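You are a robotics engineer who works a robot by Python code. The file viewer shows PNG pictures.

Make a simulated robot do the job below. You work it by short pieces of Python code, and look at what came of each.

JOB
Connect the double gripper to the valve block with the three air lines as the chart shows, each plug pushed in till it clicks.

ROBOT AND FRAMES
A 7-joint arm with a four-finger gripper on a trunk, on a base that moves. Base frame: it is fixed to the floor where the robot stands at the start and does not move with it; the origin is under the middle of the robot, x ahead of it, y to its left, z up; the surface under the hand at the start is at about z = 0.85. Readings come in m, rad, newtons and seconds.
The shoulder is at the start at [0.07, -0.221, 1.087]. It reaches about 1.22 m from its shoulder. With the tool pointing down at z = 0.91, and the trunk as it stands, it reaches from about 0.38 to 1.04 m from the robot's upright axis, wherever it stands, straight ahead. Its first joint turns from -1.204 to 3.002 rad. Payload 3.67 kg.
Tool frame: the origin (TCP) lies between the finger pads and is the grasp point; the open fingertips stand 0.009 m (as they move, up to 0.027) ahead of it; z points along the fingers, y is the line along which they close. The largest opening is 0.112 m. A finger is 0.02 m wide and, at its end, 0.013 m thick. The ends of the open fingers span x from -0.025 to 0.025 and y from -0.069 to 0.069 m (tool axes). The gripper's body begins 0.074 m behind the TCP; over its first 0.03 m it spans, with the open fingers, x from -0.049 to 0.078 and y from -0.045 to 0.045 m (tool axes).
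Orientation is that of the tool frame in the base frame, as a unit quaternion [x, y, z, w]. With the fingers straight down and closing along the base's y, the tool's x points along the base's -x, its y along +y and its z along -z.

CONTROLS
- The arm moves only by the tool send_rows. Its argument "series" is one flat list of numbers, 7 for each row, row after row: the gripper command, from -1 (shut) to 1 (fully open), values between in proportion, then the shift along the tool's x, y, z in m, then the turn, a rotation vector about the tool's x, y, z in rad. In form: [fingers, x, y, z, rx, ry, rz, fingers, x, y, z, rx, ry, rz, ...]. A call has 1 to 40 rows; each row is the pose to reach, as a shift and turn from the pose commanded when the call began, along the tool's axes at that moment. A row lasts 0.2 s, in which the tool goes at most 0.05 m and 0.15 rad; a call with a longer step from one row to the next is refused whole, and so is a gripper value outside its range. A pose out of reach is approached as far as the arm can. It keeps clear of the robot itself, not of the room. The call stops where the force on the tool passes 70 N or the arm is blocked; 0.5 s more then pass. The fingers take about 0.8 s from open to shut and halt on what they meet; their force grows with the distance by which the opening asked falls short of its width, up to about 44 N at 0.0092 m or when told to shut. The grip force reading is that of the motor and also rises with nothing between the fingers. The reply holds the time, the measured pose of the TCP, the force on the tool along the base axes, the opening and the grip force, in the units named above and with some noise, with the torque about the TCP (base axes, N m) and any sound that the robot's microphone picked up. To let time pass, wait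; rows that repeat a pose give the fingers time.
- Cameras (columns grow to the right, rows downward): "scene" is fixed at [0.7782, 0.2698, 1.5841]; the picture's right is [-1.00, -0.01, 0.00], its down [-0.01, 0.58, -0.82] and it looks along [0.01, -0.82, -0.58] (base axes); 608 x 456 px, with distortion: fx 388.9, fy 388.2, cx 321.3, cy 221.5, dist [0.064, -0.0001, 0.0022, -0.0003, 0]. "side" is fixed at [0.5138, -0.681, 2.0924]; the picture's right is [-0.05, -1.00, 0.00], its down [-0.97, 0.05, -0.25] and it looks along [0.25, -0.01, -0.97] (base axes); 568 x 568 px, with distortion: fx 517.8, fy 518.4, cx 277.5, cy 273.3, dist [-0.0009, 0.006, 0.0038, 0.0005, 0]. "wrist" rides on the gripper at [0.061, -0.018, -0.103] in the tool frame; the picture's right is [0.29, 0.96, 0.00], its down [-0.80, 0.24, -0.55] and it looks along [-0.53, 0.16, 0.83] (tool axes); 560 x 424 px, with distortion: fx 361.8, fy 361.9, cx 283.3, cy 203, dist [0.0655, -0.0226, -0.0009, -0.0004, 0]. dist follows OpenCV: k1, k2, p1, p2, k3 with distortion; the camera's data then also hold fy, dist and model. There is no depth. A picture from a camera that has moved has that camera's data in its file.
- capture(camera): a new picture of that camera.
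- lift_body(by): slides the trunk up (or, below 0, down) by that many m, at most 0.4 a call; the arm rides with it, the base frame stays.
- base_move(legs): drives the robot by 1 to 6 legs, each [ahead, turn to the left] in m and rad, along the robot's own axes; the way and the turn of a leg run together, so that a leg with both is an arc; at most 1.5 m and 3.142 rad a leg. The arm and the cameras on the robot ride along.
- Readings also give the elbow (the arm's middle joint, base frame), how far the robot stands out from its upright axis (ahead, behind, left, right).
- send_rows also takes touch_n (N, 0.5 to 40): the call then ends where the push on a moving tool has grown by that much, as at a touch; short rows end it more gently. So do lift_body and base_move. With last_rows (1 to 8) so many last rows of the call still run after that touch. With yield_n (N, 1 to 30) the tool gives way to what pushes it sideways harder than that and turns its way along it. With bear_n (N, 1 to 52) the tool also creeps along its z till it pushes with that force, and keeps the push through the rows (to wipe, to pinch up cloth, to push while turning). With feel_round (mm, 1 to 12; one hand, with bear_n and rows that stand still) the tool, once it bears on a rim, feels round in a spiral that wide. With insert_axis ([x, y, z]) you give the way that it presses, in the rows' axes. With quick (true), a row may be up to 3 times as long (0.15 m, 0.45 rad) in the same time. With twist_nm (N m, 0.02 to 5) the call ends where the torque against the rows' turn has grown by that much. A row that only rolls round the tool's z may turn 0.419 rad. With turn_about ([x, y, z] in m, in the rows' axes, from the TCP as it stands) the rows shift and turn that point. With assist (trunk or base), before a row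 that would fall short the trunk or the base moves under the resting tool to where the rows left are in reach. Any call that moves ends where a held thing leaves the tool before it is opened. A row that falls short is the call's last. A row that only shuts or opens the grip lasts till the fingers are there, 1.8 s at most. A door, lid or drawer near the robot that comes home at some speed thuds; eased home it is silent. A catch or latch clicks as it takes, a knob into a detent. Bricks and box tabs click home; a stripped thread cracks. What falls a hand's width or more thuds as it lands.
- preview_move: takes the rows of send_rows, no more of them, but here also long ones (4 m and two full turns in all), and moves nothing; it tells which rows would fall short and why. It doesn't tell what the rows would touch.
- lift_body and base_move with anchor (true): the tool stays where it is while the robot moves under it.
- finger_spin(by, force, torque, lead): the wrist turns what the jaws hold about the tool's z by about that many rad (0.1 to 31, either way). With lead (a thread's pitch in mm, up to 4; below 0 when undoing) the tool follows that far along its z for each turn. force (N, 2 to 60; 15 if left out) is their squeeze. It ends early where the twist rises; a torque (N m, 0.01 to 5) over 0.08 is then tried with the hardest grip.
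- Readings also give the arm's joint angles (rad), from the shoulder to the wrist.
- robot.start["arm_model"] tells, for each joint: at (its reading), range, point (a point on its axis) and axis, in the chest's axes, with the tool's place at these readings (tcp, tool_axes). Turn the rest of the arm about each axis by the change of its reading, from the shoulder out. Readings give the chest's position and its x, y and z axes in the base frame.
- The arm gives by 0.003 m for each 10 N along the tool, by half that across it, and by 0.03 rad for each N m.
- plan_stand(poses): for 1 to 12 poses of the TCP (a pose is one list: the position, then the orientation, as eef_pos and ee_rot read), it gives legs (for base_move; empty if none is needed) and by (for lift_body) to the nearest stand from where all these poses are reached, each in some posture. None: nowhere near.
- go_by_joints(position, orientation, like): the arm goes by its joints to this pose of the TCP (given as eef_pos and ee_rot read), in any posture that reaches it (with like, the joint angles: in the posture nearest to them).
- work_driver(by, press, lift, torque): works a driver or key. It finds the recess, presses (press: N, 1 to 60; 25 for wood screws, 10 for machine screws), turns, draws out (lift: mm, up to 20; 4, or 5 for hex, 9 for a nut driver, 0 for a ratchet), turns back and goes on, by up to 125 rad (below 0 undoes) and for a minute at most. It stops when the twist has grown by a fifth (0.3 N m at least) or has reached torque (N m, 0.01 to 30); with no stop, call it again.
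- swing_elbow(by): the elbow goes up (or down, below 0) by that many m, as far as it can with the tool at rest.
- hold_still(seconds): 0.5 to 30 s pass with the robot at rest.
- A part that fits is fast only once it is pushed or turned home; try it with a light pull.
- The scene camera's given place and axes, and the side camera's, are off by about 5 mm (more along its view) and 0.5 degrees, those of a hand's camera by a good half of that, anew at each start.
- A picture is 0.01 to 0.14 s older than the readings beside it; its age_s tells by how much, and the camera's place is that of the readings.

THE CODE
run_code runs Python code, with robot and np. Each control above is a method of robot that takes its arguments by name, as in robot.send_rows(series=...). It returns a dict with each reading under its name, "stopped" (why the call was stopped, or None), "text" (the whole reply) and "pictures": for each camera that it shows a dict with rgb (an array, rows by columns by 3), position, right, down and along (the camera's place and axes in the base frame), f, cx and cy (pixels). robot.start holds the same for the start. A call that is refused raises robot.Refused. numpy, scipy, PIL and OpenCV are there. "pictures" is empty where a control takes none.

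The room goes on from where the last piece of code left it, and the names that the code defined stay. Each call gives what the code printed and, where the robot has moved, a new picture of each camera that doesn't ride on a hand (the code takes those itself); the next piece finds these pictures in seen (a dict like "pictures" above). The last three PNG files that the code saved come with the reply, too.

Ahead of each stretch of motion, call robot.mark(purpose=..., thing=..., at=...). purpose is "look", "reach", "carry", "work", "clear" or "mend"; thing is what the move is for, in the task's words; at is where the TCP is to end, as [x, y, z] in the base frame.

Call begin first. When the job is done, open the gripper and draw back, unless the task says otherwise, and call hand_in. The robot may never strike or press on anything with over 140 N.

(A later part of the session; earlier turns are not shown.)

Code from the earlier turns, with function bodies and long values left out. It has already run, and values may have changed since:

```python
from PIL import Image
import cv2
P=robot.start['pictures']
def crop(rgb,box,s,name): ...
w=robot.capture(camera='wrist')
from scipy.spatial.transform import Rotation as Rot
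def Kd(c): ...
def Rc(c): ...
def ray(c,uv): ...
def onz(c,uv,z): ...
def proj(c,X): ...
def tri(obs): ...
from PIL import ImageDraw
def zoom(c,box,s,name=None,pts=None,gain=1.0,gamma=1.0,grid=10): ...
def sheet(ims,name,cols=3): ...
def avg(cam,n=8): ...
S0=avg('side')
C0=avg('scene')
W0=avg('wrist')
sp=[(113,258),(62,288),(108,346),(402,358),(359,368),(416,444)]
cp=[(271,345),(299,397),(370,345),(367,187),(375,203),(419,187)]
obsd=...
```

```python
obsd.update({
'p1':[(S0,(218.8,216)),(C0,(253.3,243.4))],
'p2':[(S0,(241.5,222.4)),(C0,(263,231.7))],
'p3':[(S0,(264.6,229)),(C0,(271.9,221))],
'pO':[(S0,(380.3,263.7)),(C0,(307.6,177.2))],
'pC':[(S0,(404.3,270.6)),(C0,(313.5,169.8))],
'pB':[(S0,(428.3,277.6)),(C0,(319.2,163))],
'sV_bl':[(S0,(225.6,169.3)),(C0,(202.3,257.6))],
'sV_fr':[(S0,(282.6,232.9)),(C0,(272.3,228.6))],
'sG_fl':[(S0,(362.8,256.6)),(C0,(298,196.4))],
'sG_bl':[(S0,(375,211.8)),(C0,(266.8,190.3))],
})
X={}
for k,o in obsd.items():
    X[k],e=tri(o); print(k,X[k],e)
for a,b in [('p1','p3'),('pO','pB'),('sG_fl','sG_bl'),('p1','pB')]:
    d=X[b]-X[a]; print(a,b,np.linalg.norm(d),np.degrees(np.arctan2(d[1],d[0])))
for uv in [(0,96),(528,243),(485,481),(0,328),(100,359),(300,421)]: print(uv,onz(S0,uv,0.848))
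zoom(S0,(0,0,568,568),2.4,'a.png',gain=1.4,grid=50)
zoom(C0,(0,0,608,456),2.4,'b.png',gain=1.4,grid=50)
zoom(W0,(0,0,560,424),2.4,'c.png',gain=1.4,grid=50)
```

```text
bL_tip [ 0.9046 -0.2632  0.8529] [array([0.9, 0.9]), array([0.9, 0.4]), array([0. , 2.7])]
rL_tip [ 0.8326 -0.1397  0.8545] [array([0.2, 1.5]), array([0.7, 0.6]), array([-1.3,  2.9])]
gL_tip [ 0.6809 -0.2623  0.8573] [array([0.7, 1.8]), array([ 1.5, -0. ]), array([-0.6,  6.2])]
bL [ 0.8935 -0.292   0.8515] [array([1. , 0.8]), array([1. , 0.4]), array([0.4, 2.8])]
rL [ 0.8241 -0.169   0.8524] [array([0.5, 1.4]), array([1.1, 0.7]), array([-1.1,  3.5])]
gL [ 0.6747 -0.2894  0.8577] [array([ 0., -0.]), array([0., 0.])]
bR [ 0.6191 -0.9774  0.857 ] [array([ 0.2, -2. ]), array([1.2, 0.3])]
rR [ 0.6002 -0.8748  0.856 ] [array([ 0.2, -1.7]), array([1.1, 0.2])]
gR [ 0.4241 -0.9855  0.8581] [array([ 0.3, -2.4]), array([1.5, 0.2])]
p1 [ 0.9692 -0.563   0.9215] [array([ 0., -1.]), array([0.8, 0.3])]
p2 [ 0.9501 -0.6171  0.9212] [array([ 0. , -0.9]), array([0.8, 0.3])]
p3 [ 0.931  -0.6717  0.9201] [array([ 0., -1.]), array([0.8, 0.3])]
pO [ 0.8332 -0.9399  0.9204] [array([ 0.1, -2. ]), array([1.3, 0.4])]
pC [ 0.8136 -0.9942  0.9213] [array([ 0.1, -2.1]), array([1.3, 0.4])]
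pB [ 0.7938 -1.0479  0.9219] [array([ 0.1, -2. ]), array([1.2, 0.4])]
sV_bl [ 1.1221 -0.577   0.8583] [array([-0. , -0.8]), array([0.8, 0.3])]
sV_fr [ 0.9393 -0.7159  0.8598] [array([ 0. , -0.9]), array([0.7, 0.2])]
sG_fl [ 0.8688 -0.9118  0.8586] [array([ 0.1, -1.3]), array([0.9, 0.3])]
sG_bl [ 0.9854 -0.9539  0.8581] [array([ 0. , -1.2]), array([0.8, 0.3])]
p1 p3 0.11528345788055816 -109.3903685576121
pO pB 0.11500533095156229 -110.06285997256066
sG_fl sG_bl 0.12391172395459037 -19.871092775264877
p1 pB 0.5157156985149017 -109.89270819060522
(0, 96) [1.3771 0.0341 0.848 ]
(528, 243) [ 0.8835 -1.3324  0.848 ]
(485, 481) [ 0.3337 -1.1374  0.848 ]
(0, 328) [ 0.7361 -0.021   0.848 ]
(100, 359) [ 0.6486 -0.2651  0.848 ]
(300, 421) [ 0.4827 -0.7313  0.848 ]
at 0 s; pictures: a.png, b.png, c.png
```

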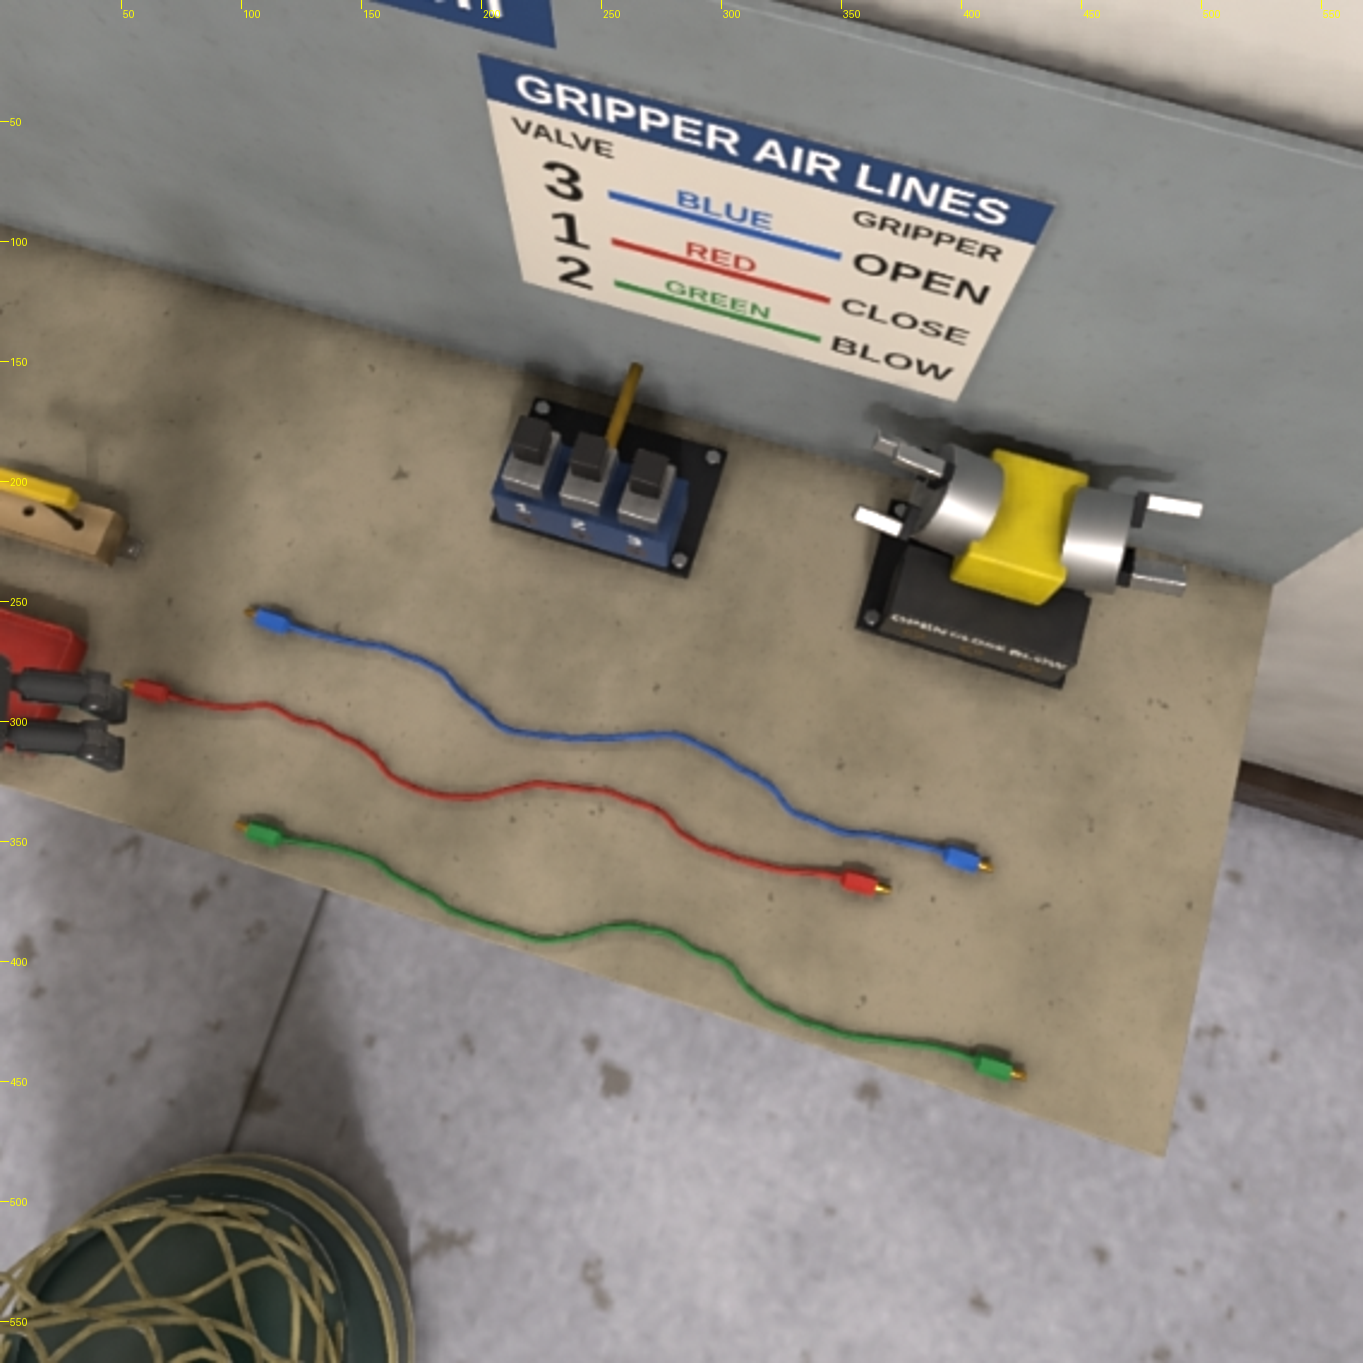

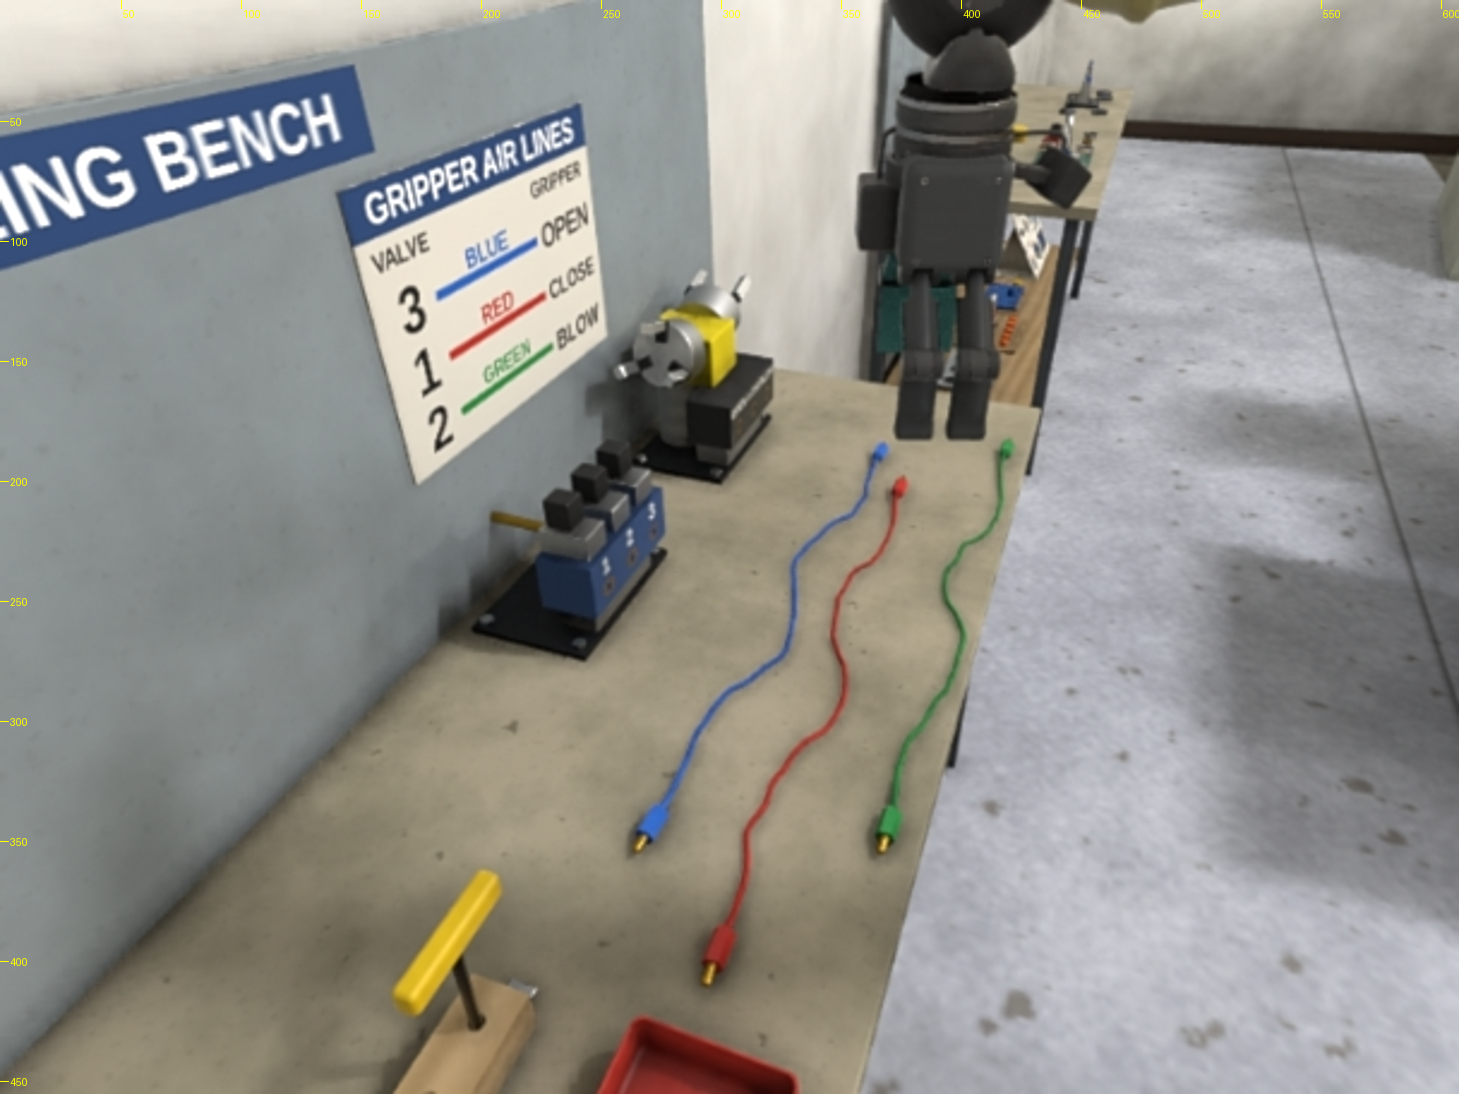

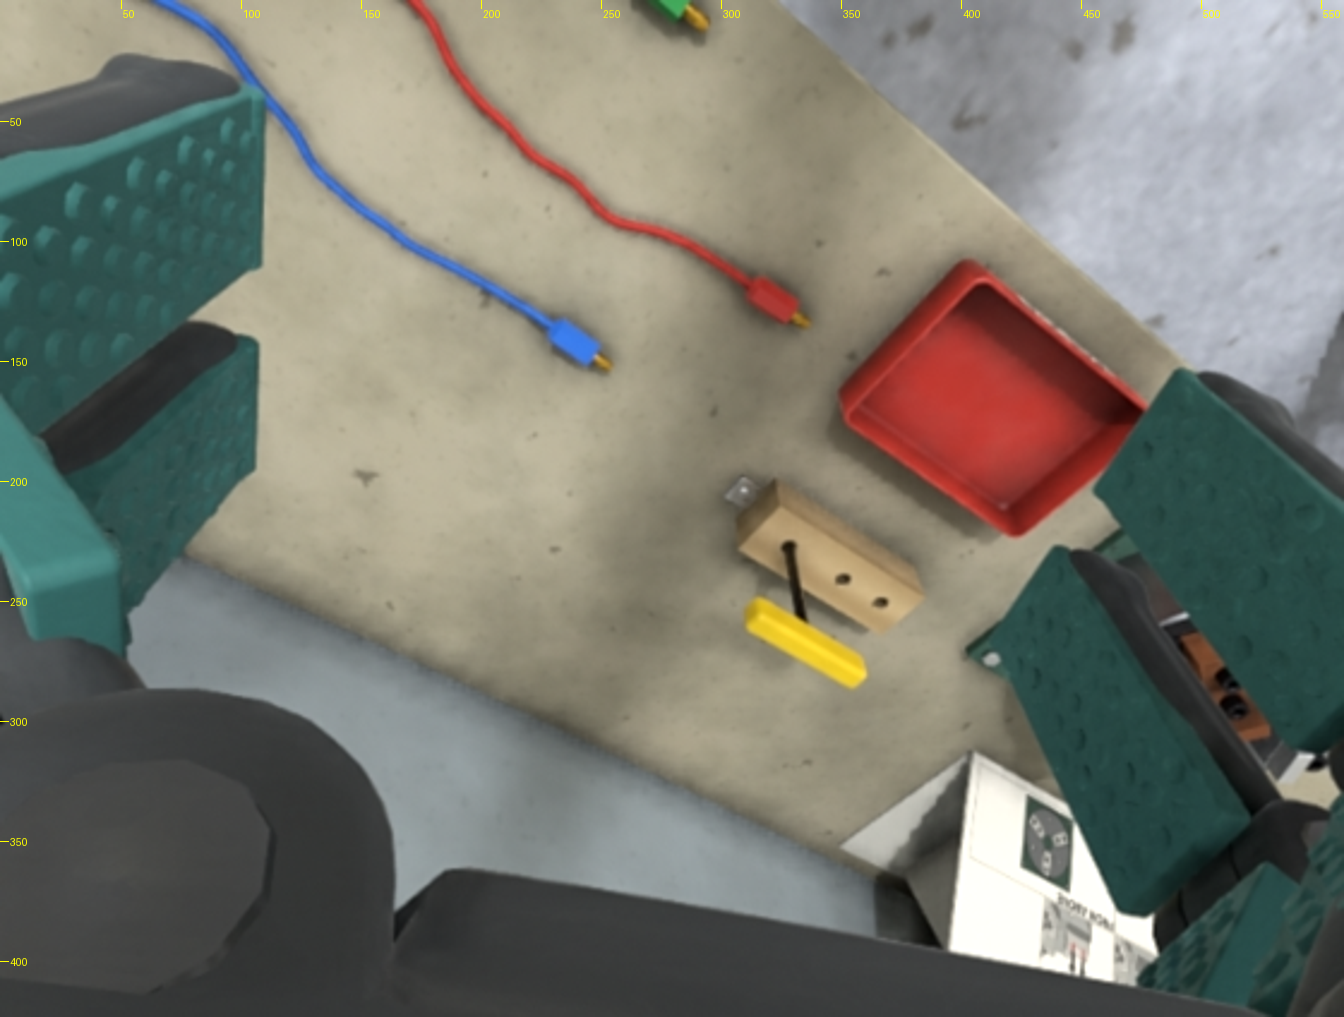

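```python
TH=np.radians(-19.85)
U=np.array([np.cos(TH),np.sin(TH),0]);V=np.array([-np.sin(TH),np.cos(TH),0]);Z=np.array([0,0,1.])
def uv(p): p=np.array(p); return np.array([p@U,p@V,p[2]])
def xy(u,v,z): return u*U+v*V+z*Z
def Rtool(yaw,lean=0):
    # tool -x points along heading yaw; lean>0: fingers point forward
    d=np.array([np.cos(yaw),np.sin(yaw),0]); z=-Z*np.cos(lean)+d*np.sin(lean); y=np.cross(Z,d); x=np.cross(y,z)
    return np.array([x,y,z]).T
def q(R): return Rot.from_matrix(R).as_quat()
for k in X: print(k,uv(X[k]))
poses=[]
for k in ['bL','rL','gL']: poses.append(list(X[k][:2])+[0.875]+list(q(Rtool(TH+np.pi/2))))
for k in ['bR','rR','gR']: poses.append(list(X[k][:2])+[0.875]+list(q(Rtool(TH-np.pi/2))))
for k in ['p1','p2','p3','pO','pC','pB']: poses.append(list((X[k]-0.025*U)[:2])+[0.94]+list(q(Rtool(TH))))
poses=[[float(a) for a in p] for p in poses]
print(robot.plan_stand(poses=poses)['text'])
for k,o in {'yel_top_fl':[(S0,(403.5,230)),(C0,(295,142))],'yel_top_fr':[(S0,(443.3,241)),(C0,(305.5,132.5))],'yel_bot_fl':[(S0,(396,241)),(C0,(296.5,161))],
 'sol1_top_fl':[(S0,(212.7,184)),(C0,(236,209.5))],'blk_top_fl':[(S0,(204.5,204.5)),(C0,(245,237))],'blk_top_fr':[(S0,(277.5,225.5)),(C0,(275.3,202.5))],'gb_top_fr':[(S0,(448,276)),(C0,(321.5,149))],
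 'jaw':[(S0,(356.5,213)),(C0,(280,156))]}.items():
    x,e=tri(o); print(k,uv(x),e)
```

```text
bL_tip [0.9402 0.0596 0.8529]
rL_tip [0.8306 0.1514 0.8545]
gL_tip [ 0.7295 -0.0155  0.8573]
bL [0.9396 0.0287 0.8515]
rL [0.8325 0.1209 0.8524]
gL [ 0.7328 -0.0431  0.8577]
bR [ 0.9142 -0.7092  0.857 ]
rR [ 0.8616 -0.6191  0.856 ]
gR [ 0.7335 -0.783   0.8581]
p1 [ 1.1028 -0.2004  0.9215]
p2 [ 1.1031 -0.2578  0.9212]
p3 [ 1.1037 -0.3157  0.9201]
pO [ 1.1029 -0.6012  0.9204]
pC [ 1.1028 -0.6588  0.9213]
pB [ 1.1024 -0.7161  0.9219]
sV_bl [ 1.2513 -0.1618  0.8583]
sV_fr [ 1.1266 -0.3544  0.8598]
sG_fl [ 1.1268 -0.5626  0.8586]
sG_bl [ 1.2507 -0.5626  0.8581]
legs: [[0.0, -0.983], [0.2704, 0.0], [0.0, 0.983]]
by: 0.0
yel_top_fl [ 1.1524 -0.6168  1.0386] [array([ 0.1, -2.4]), array([1.4, 0.5])]
yel_top_fr [ 1.1509 -0.704   1.04  ] [array([ 0.1, -1.7]), array([1. , 0.3])]
yel_bot_fl [ 1.1502 -0.6169  0.9677] [array([ 0.1, -2.1]), array([1.3, 0.4])]
sol1_top_fl [ 1.1337 -0.1885  1.0327] [array([-0., -1.]), array([0.8, 0.3])]
blk_top_fl [ 1.1055 -0.1693  0.9653] [array([-0. , -0.9]), array([0.8, 0.3])]
blk_top_fr [ 1.105  -0.3476  0.9659] [array([ 0. , -0.9]), array([0.7, 0.2])]
gb_top_fr [ 1.1052 -0.7486  0.9642] [array([ 0.1, -2.1]), array([1.2, 0.4])]
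jaw [ 1.161  -0.5108  1.0332] [array([ 0. , -1.5]), array([1. , 0.4])]
at 0 s; pictures: scene, side
```

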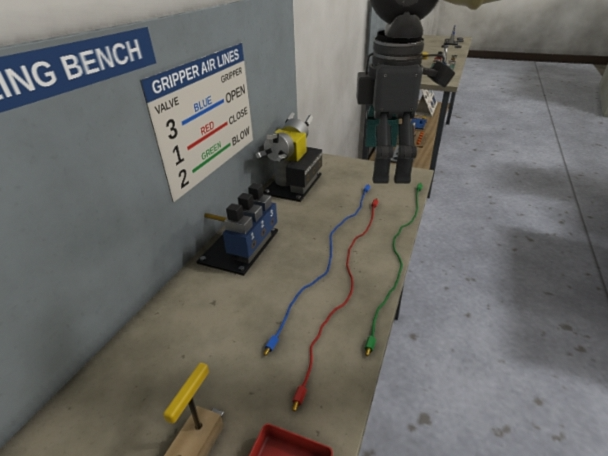

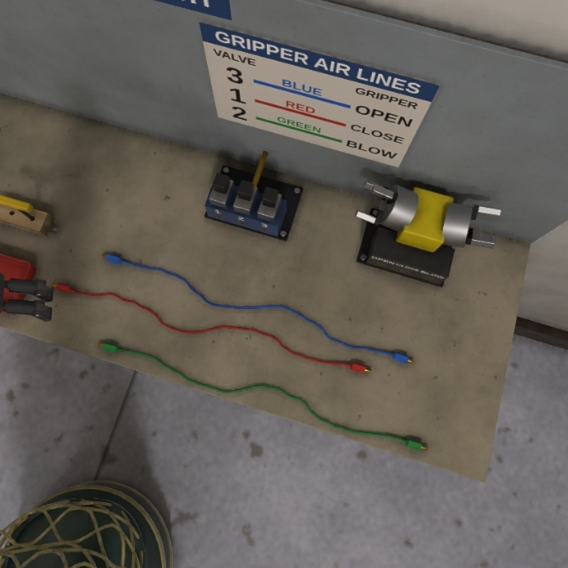

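```python
robot.mark(purpose='reach',thing='air lines on the bench',at=[float(a) for a in xy(0.929,-0.447,1.322)])
b=xy(0.25,-0.17,0); a=np.arctan2(b[1],b[0])
r=robot.base_move(legs=[[0,float(a-0.003)],[float(np.linalg.norm(b)),0],[0,float(TH-a)]])
print(r['text'])
last=r
W1=avg('wrist'); zoom(W1,(0,0,560,424),2.4,'c.png',gain=1.3,grid=50)
print(uv(r['eef_pos']))
```

```text
time: 6.2
eef_pos: [0.717, -0.7382, 1.3204]
ee_rot: [0.174, 0.985, 0.001, 0.0]
contact_force: [-0.5, -0.2, 0.4]
wrist_torque: [-0.01, 0.01, 0.0]
opening: 0.1118
gripper_force: 0.1
joint angles: [2.957, 0.031, -0.073, 1.559, -0.017, -1.396, -0.075]
elbow: [0.2805, -0.5401, 1.5898]
trunk travel left (down, up): [-0.535, 0.305]
robot x, y, heading: [0.1745, -0.2416, -0.349]
stands out: [0.728, 0.28, 0.3, 0.356]
chest position: [0.1738, -0.2458, 1.0863]
chest axes: [[0.9392, -0.3433, 0.0], [0.3433, 0.9392, 0.0006], [-0.0002, -0.0005, 1.0]]
[ 0.9251 -0.4509  1.3204]
at 6 s; pictures: scene, side, c.png
```

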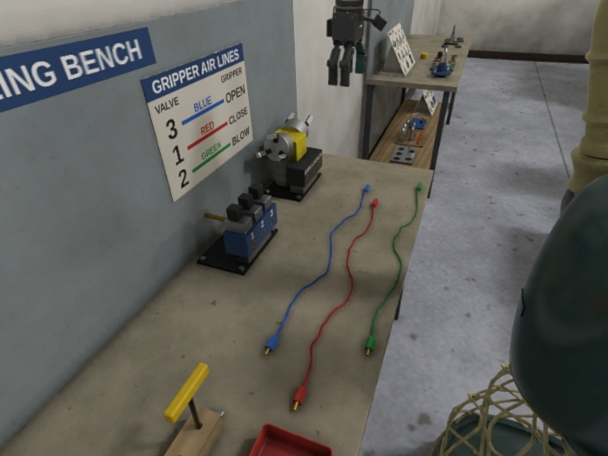

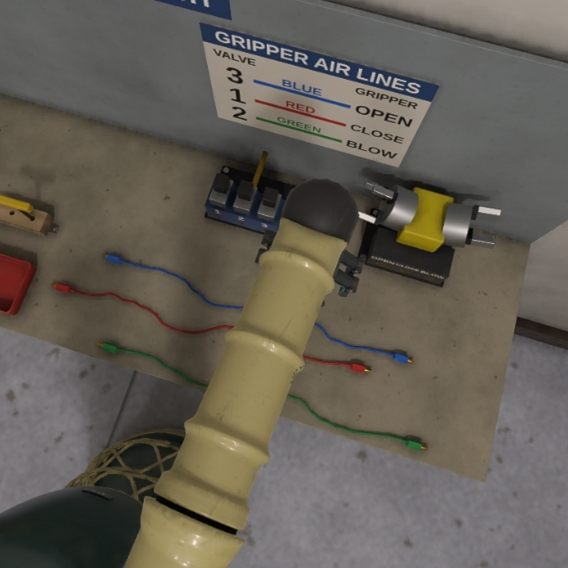

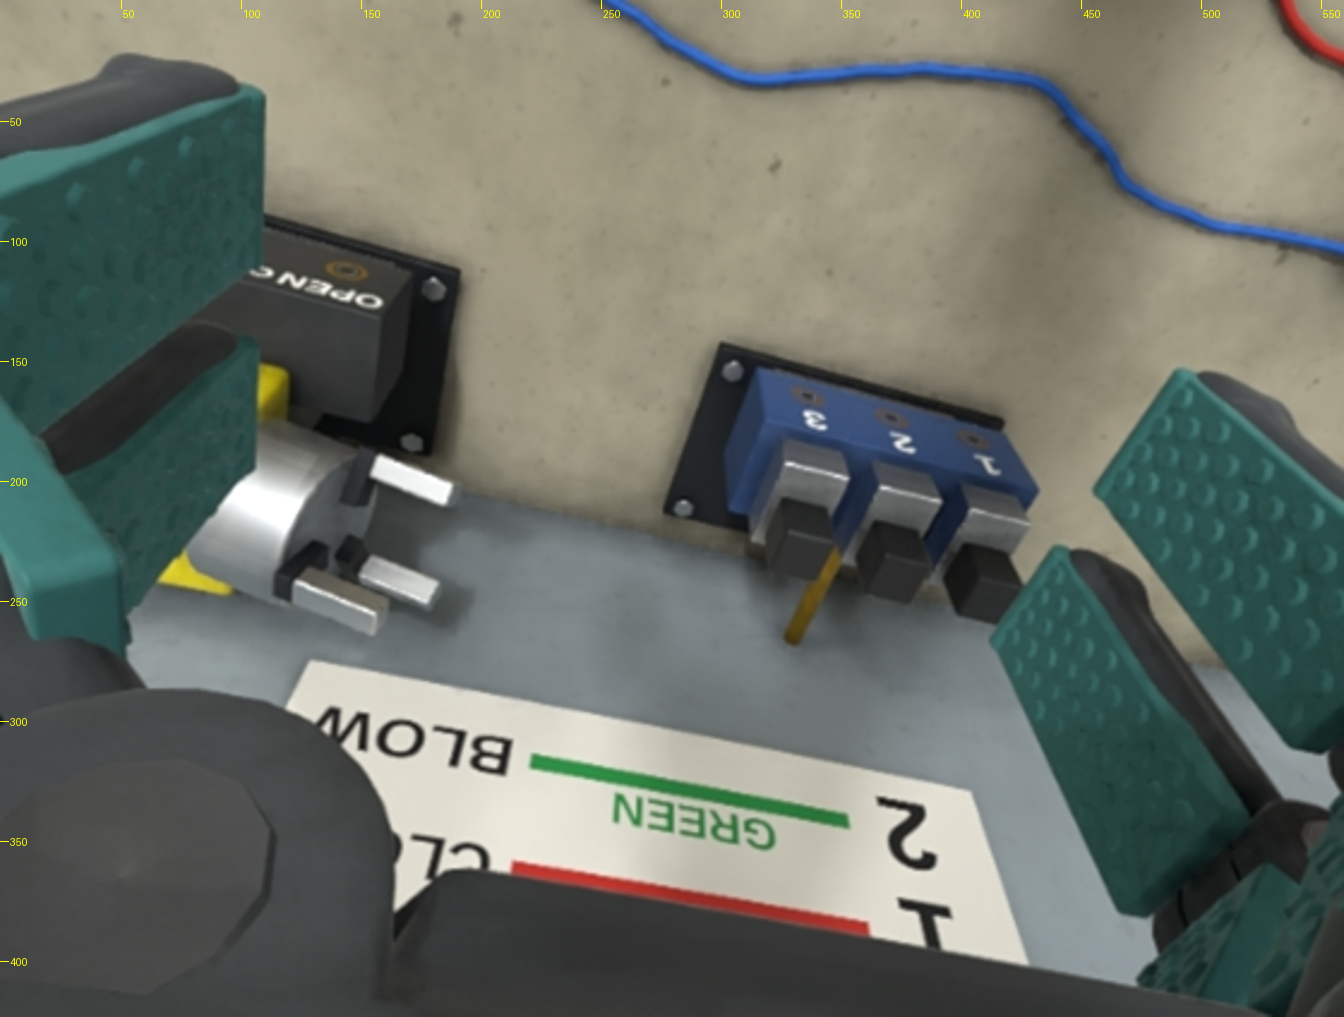

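```python
print(w.keys(), last['ee_rot'], last['eef_pos'])
for i in range(4):
    c=robot.capture(camera='wrist')['pictures']['wrist']; print(c['position'],c['right'],c['down'],c['along'])
def pose(r): return np.array(r['eef_pos'],float),Rot.from_quat(r['ee_rot']).as_matrix()
for rr,c in [(robot.start,W0),(last,W1)]:
    p,R=pose(rr); print(R.T@(c['position']-p)); print((R.T@Rc(c)).T)
from scipy.interpolate import CubicSpline, PchipInterpolator
def gcmd(o): return float(np.clip(o/0.112*2-1,-1,1))
def mkrows(p0,R0,wps,g0,vmax=0.042,wmax=0.13,nmin=3):
    # wps: list of (p,R,g); smooth path through them, eased at both ends
    Ps=[p0]+[np.array(w_[0],float) for w_ in wps]
    rv=[np.zeros(3)]+[Rot.from_matrix(R0.T@w_[1]).as_rotvec() for w_ in wps]
    G=[g0]+[w_[2] for w_ in wps]
    s=[0]
    for i in range(1,len(Ps)): s.append(s[-1]+max(np.linalg.norm(Ps[i]-Ps[i-1])/vmax,np.linalg.norm(rv[i]-rv[i-1])/wmax,1e-3))
    B=np.array([U,V,Z])
    f=PchipInterpolator(s,np.hstack([np.array(Ps)@B.T,np.array(rv),np.array(G)[:,None]]))
    ss=np.linspace(0,s[-1],600); D=f(ss)
    L=np.concatenate([[0],np.cumsum(np.maximum(np.linalg.norm(np.diff(D[:,:3],axis=0),axis=1)/vmax,np.linalg.norm(np.diff(D[:,3:6],axis=0),axis=1)/wmax)+1e-9)])
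    n=nmin
    while True:
        wgt=np.minimum(1,np.minimum(np.arange(1,n+1),np.arange(n,0,-1))/2.6)
        if wgt.sum()>=L[-1]: break
        n+=1
    t=np.cumsum(wgt)/wgt.sum()*L[-1]; D=f(np.interp(t,L,ss))
    rows=[[float(np.clip(d[6],-1,1))]+list(R0.T@(d[:3]@B-p0))+list(d[3:6]) for d in D]
    return np.array(rows)
def flat(rows): return [float(a) for a in np.array(rows).ravel()]
G=1.0
def brief(r):
    p,R=pose(r); F=np.array(r['contact_force'])
    d=-R[:,0]
    print('t',r['time'],'uvz',uv(p),'yaw',round(np.degrees(np.arctan2(d[1],d[0])-TH),2),'zaxis',uv(R[:,2]),'F(uvz)',np.round(uv(F),1),'T',np.round(uv(r['wrist_torque']),2),'open',r['opening'],'grip',r['gripper_force'],'stopped',r['stopped'])
    known=('time','eef_pos','ee_rot','contact_force:','wrist_torque','opening','gripper_force','elbow','trunk travel','robot x','stands out','chest')
    for l in r['text'].split('\n'):
        if not l.startswith(known): print('   ',l)
def go(wps,preview=False,extra=None,vmax=0.042,wmax=0.13,nmin=3,**kw):
    global last,G
    p0,R0=pose(last); rows=mkrows(p0,R0,wps,G,vmax,wmax,nmin)
    if extra: rows=np.vstack([rows]+[[g]+list(rows[-1,1:]) for g in extra])
    if preview:
        print(len(rows),robot.preview_move(series=flat(rows))['text']); return rows
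    last=robot.send_rows(series=flat(rows),**kw); G=rows[-1,0]; brief(last); return last
def mark(pu,th,p): robot.mark(purpose=pu,thing=th,at=[float(a) for a in p])
tgt=xy(0.94,0.018,0.965)
rows=go([(xy(0.935,-0.12,1.11),Rtool(TH+np.radians(65)),gcmd(0.06)),(tgt,Rtool(TH+np.pi/2),gcmd(0.045))],preview=True)
```

```text
dict_keys(['stopped', 'text', 'taken', 'pictures']) [0.174, 0.985, 0.001, 0.0] [0.717, -0.7382, 1.3204]
[ 0.6548 -0.7363  1.4284] [0.0571 0.9984 0.0012] [ 0.8305 -0.0481  0.5549] [ 0.5541 -0.0307 -0.8319]
[ 0.6548 -0.7363  1.4284] [0.0571 0.9984 0.0012] [ 0.8305 -0.0481  0.5549] [ 0.5541 -0.0307 -0.8319]
[ 0.6548 -0.7363  1.4284] [0.0571 0.9984 0.0012] [ 0.8305 -0.0481  0.5549] [ 0.5541 -0.0307 -0.8319]
[ 0.6548 -0.7363  1.4284] [0.0571 0.9984 0.0012] [ 0.8305 -0.0481  0.5549] [ 0.5541 -0.0307 -0.8319]
[ 0.0591 -0.018  -0.1053]
[[ 0.2895  0.9572 -0.0007]
 [-0.7973  0.2407 -0.5536]
 [-0.5297  0.1608  0.8328]]
[ 0.0591 -0.0193 -0.108 ]
[[ 0.2884  0.9575  0.0008]
 [-0.7965  0.2404 -0.5547]
 [-0.5313  0.1594  0.832 ]]
16 every row is in reach
at 6 s; pictures: scene, side
```

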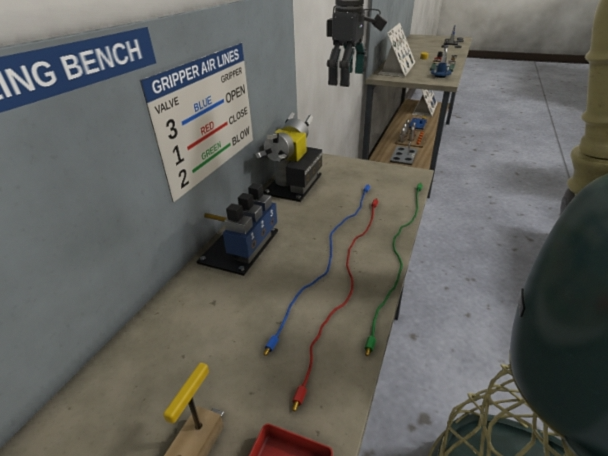

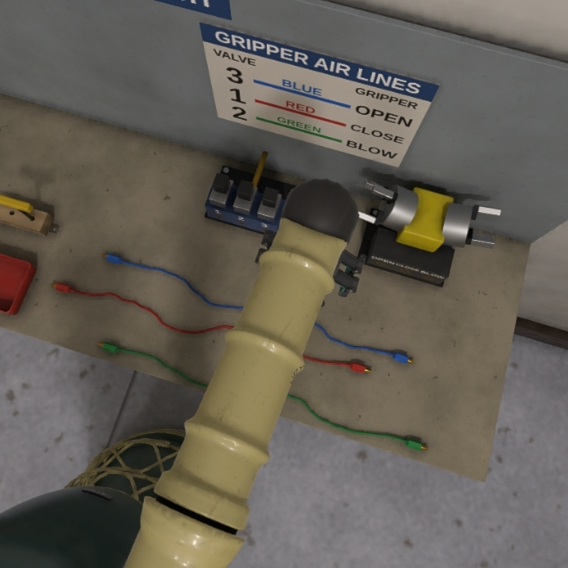

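```python
LOG=[(robot.start,W0),(last,W1)]
def look(name='c.png',gain=1.2):
    c=avg('wrist',6); LOG.append((last,c)); p,R=pose(last)
    print('cam in tool',R.T@(c['position']-p),'idx',len(LOG)-1)
    zoom(c,(0,0,560,424),2.4,name,gain=gain,grid=50); return c
mark('reach','blue air line, valve-side plug',tgt)
go([(xy(0.935,-0.12,1.11),Rtool(TH+np.radians(65)),gcmd(0.06)),(tgt,Rtool(TH+np.pi/2),gcmd(0.045))])
W2=look()
C2=avg('scene'); zoom(C2,(190,200,350,380),6,'b.png',gain=1.5)
```

```text
t 10.0 uvz [0.9406 0.0179 0.9642] yaw 89.74 zaxis [-0.003  -0.0077 -1.    ] F(uvz) [1.  0.5 1.3] T [ 0.01 -0.04 -0.04] open 0.0448 grip 0.1 stopped None
    joint angles: [2.473, -0.244, 0.599, 1.581, -0.253, -0.899, -0.796]
    joints allow a turn about the tool's z of: [0.0, -2.793]
cam in tool [ 0.0608 -0.0195 -0.1064] idx 2
at 10 s; pictures: scene, side, c.png, b.png
```

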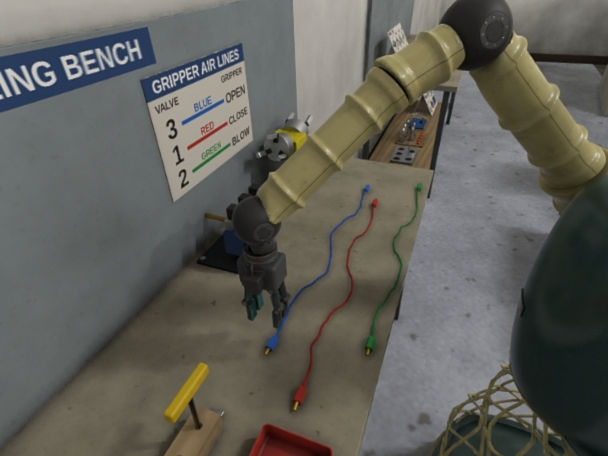

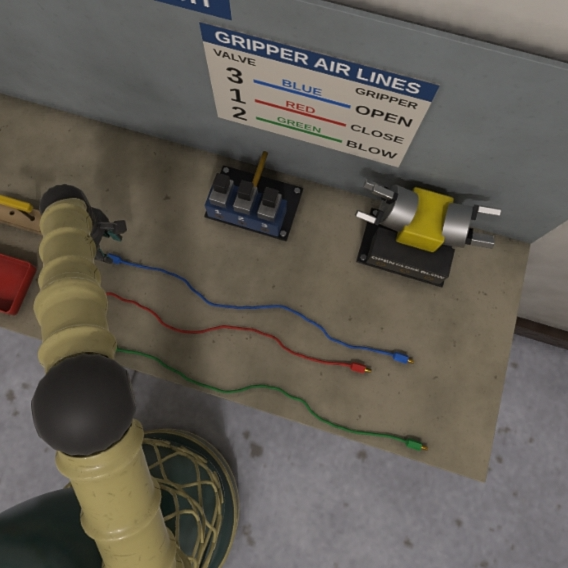

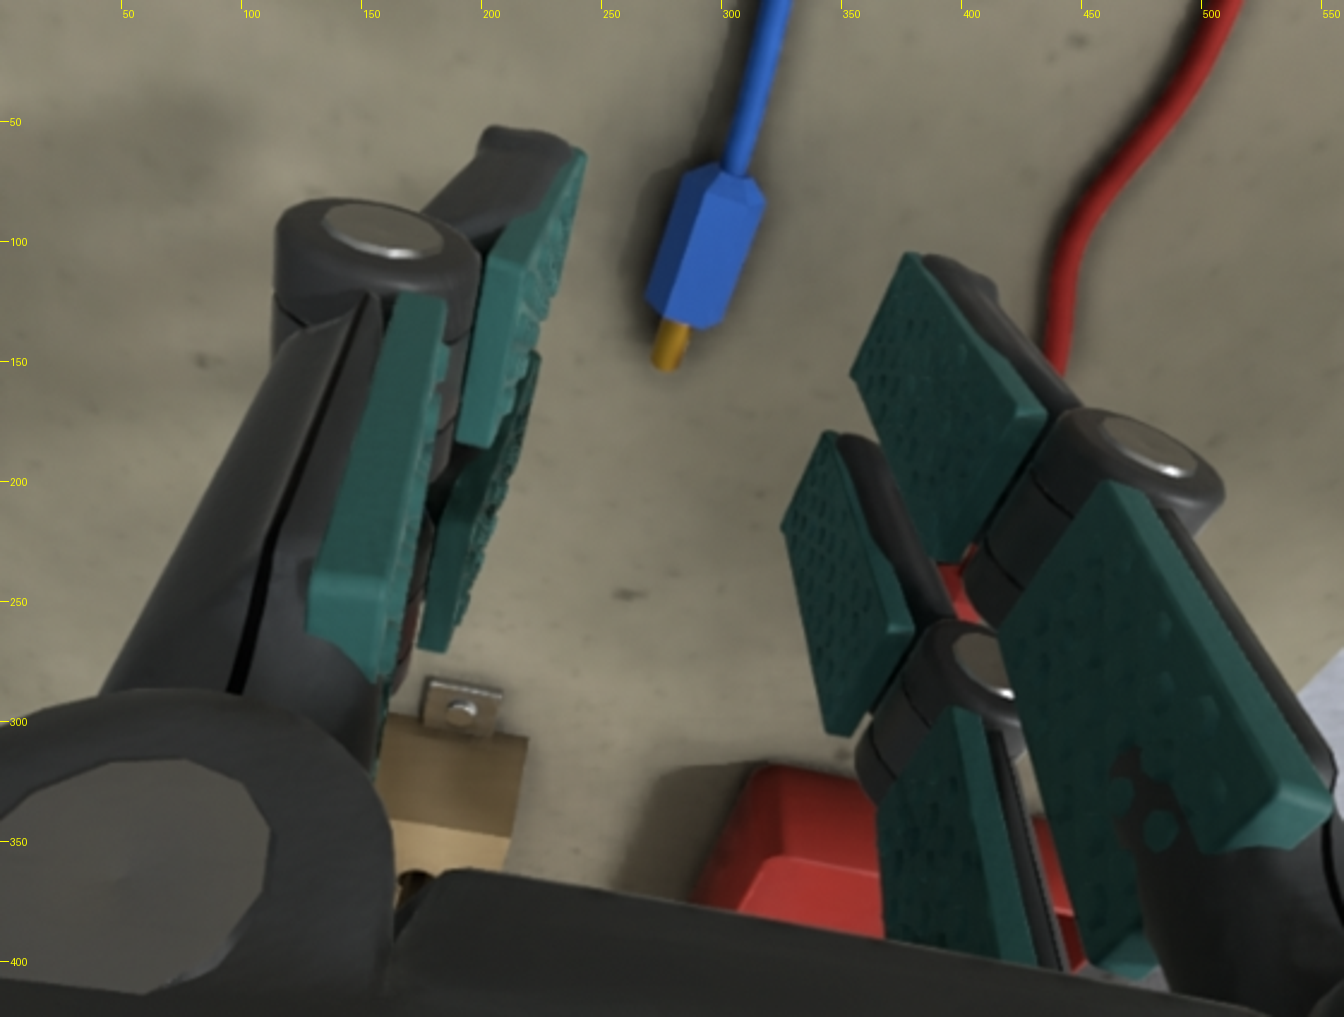

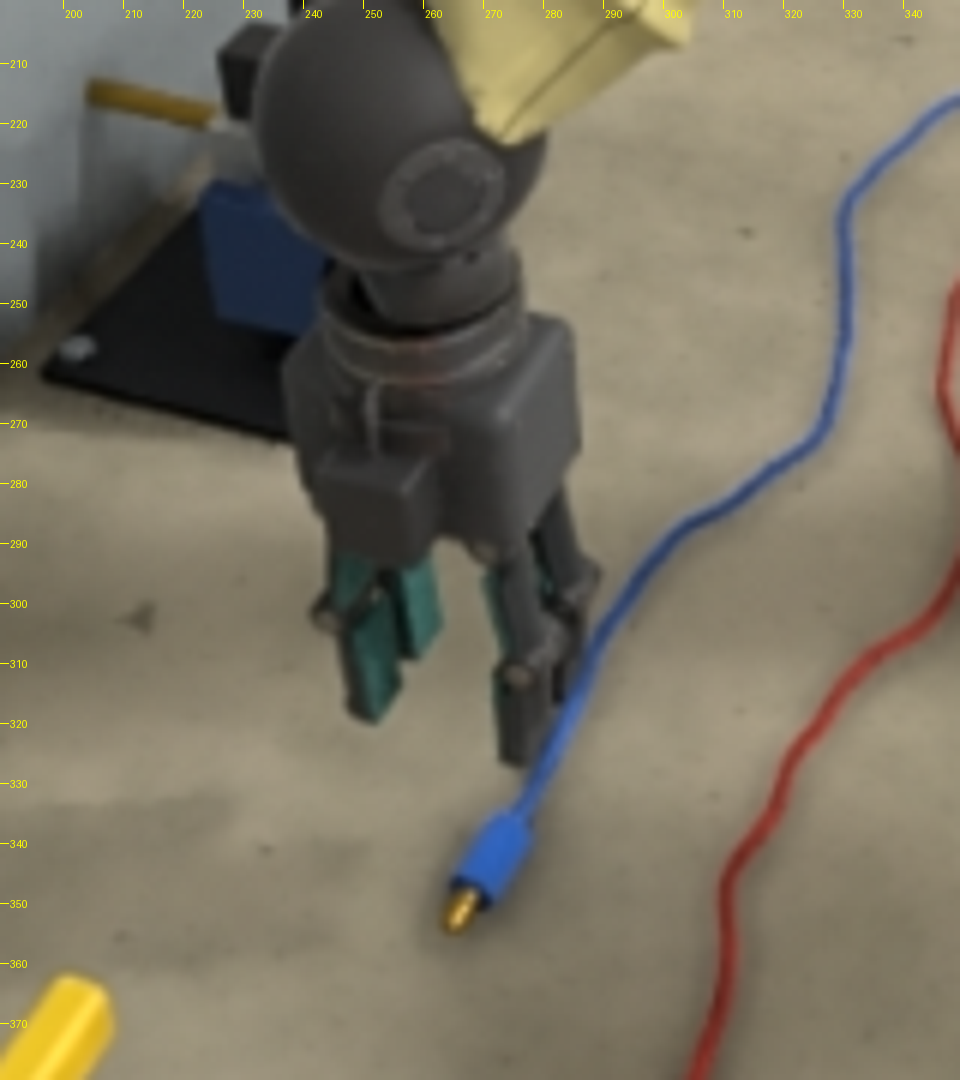

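```python
zoom(W2,(250,55,340,165),11,'a.png',gain=1.4)
sheet([zoom(W2,(u-15,v-15,u+15,v+15),12,gain=1.8,grid=5) for u,v in [(243,64),(226,118),(224,147),(377,105),(354,155),(343,180),(325,219)]],'b.png',4)
sheet([zoom(W1,(u-15,v-15,u+15,v+15),12,gain=1.8,grid=5) for u,v in [(108,38),(107,110),(106,142),(105,194),(491,154),(456,204),(440,228),(413,266)]]+[zoom(W0,(u-15,v-15,u+15,v+15),12,gain=1.8,grid=5) for u,v in [(108,38),(107,110),(106,142),(105,194)]],'c.png',4)
print(last['text'])
```

```text
time: 10.0
eef_pos: [0.8908, -0.3026, 0.9642]
ee_rot: [-0.573, 0.82, -0.001, -0.004]
contact_force: [1.1, 0.1, 1.3]
wrist_torque: [0.0, -0.04, -0.04]
opening: 0.0448
gripper_force: 0.1
joint angles: [2.473, -0.244, 0.599, 1.581, -0.253, -0.899, -0.796]
elbow: [0.5267, -0.4576, 1.46]
joints allow a turn about the tool's z of: [0.0, -2.793]
trunk travel left (down, up): [-0.535, 0.305]
robot x, y, heading: [0.1745, -0.2415, -0.349]
stands out: [0.762, 0.28, 0.3, 0.303]
chest position: [0.1739, -0.2455, 1.0863]
chest axes: [[0.9388, -0.3444, 0.0], [0.3444, 0.9388, 0.0002], [-0.0001, -0.0002, 1.0]]
at 10 s; pictures: a.png, b.png, c.png
```

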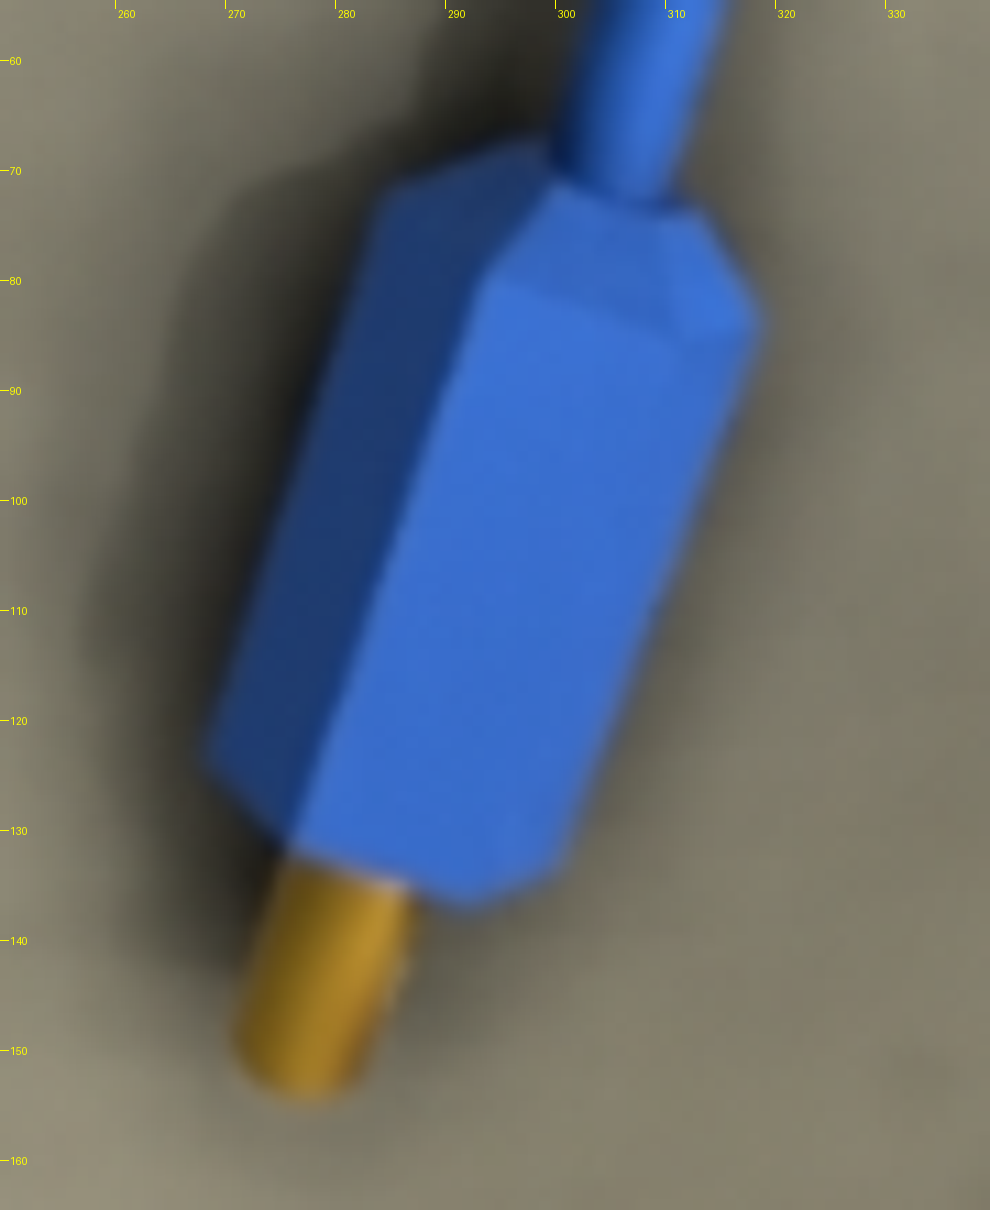

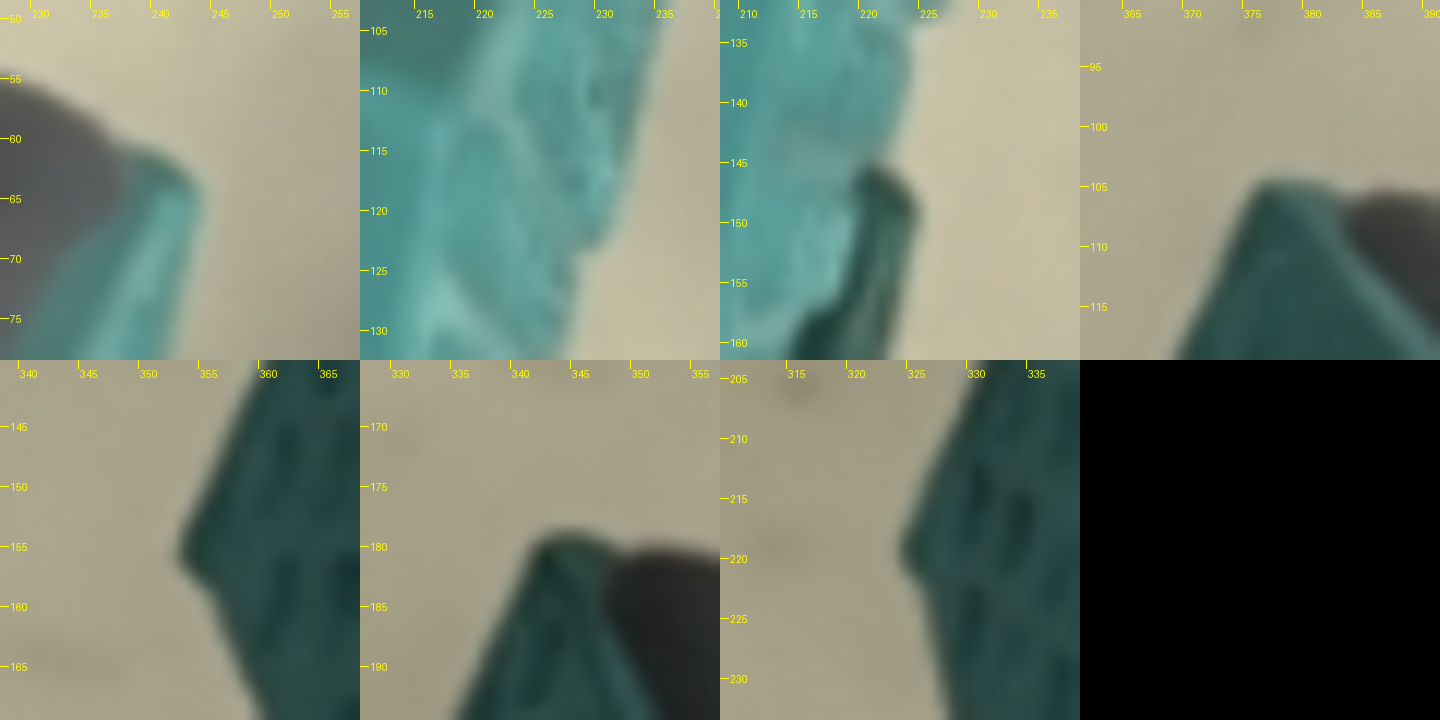

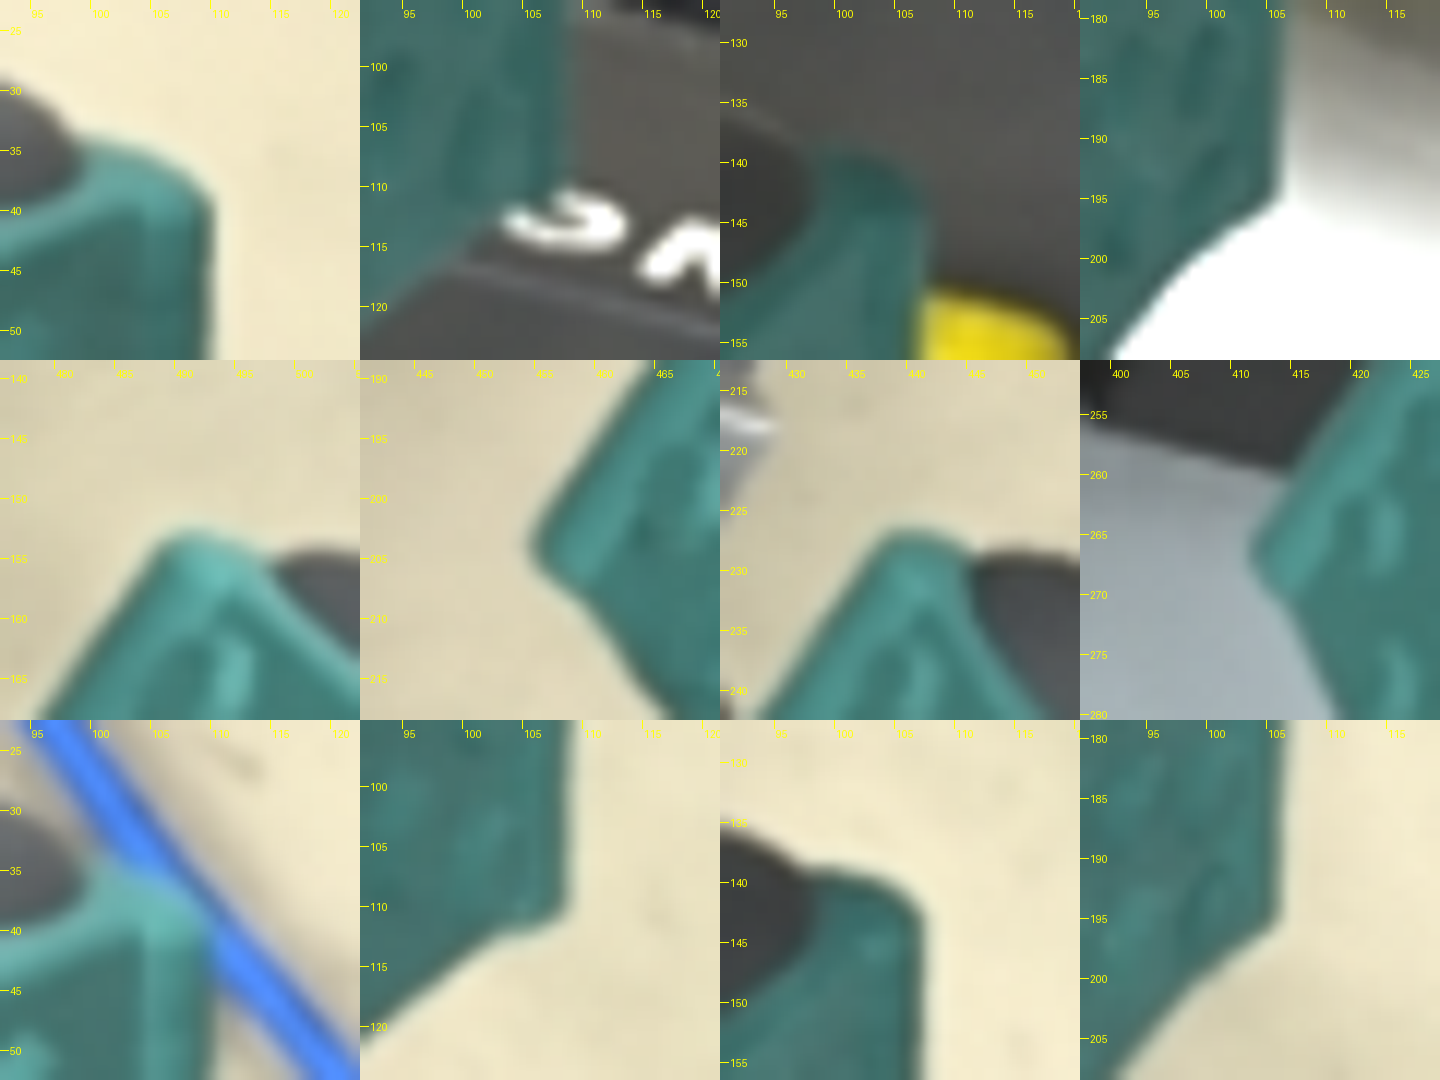

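```python
def around(c,uvs,name,h=12,s=14,gain=1.7,cols=4):
    sheet([zoom(c,(int(u)-h,int(v)-h,int(u)+h,int(v)+h),s,gain=gain,grid=5,pts=[(u,v)]) for u,v in uvs],name,cols)
around(W1,[(405.3,182.6),(371,173.6),(336.3,164.7),(144.3,112.3),(304.8,154),(284.3,211.3),(180.3,120),(171.3,183.6)],'a.png')
sheet([zoom(c,(int(u)-12,int(v)-12,int(u)+12,int(v)+12),14,gain=1.7,grid=5,pts=[(u,v)]) for c,(u,v) in [(S0,(296.6,190)),(S0,(55.5,228.5)),(C0,(219,412)),(W0,(309.5,204)),(W2,(192,295.5)),(S0,(166.5,196.5)),(C0,(213,302.5)),(W0,(152,198.5))]],'b.png',4)
```

```text
at 10 s; pictures: a.png, b.png
```

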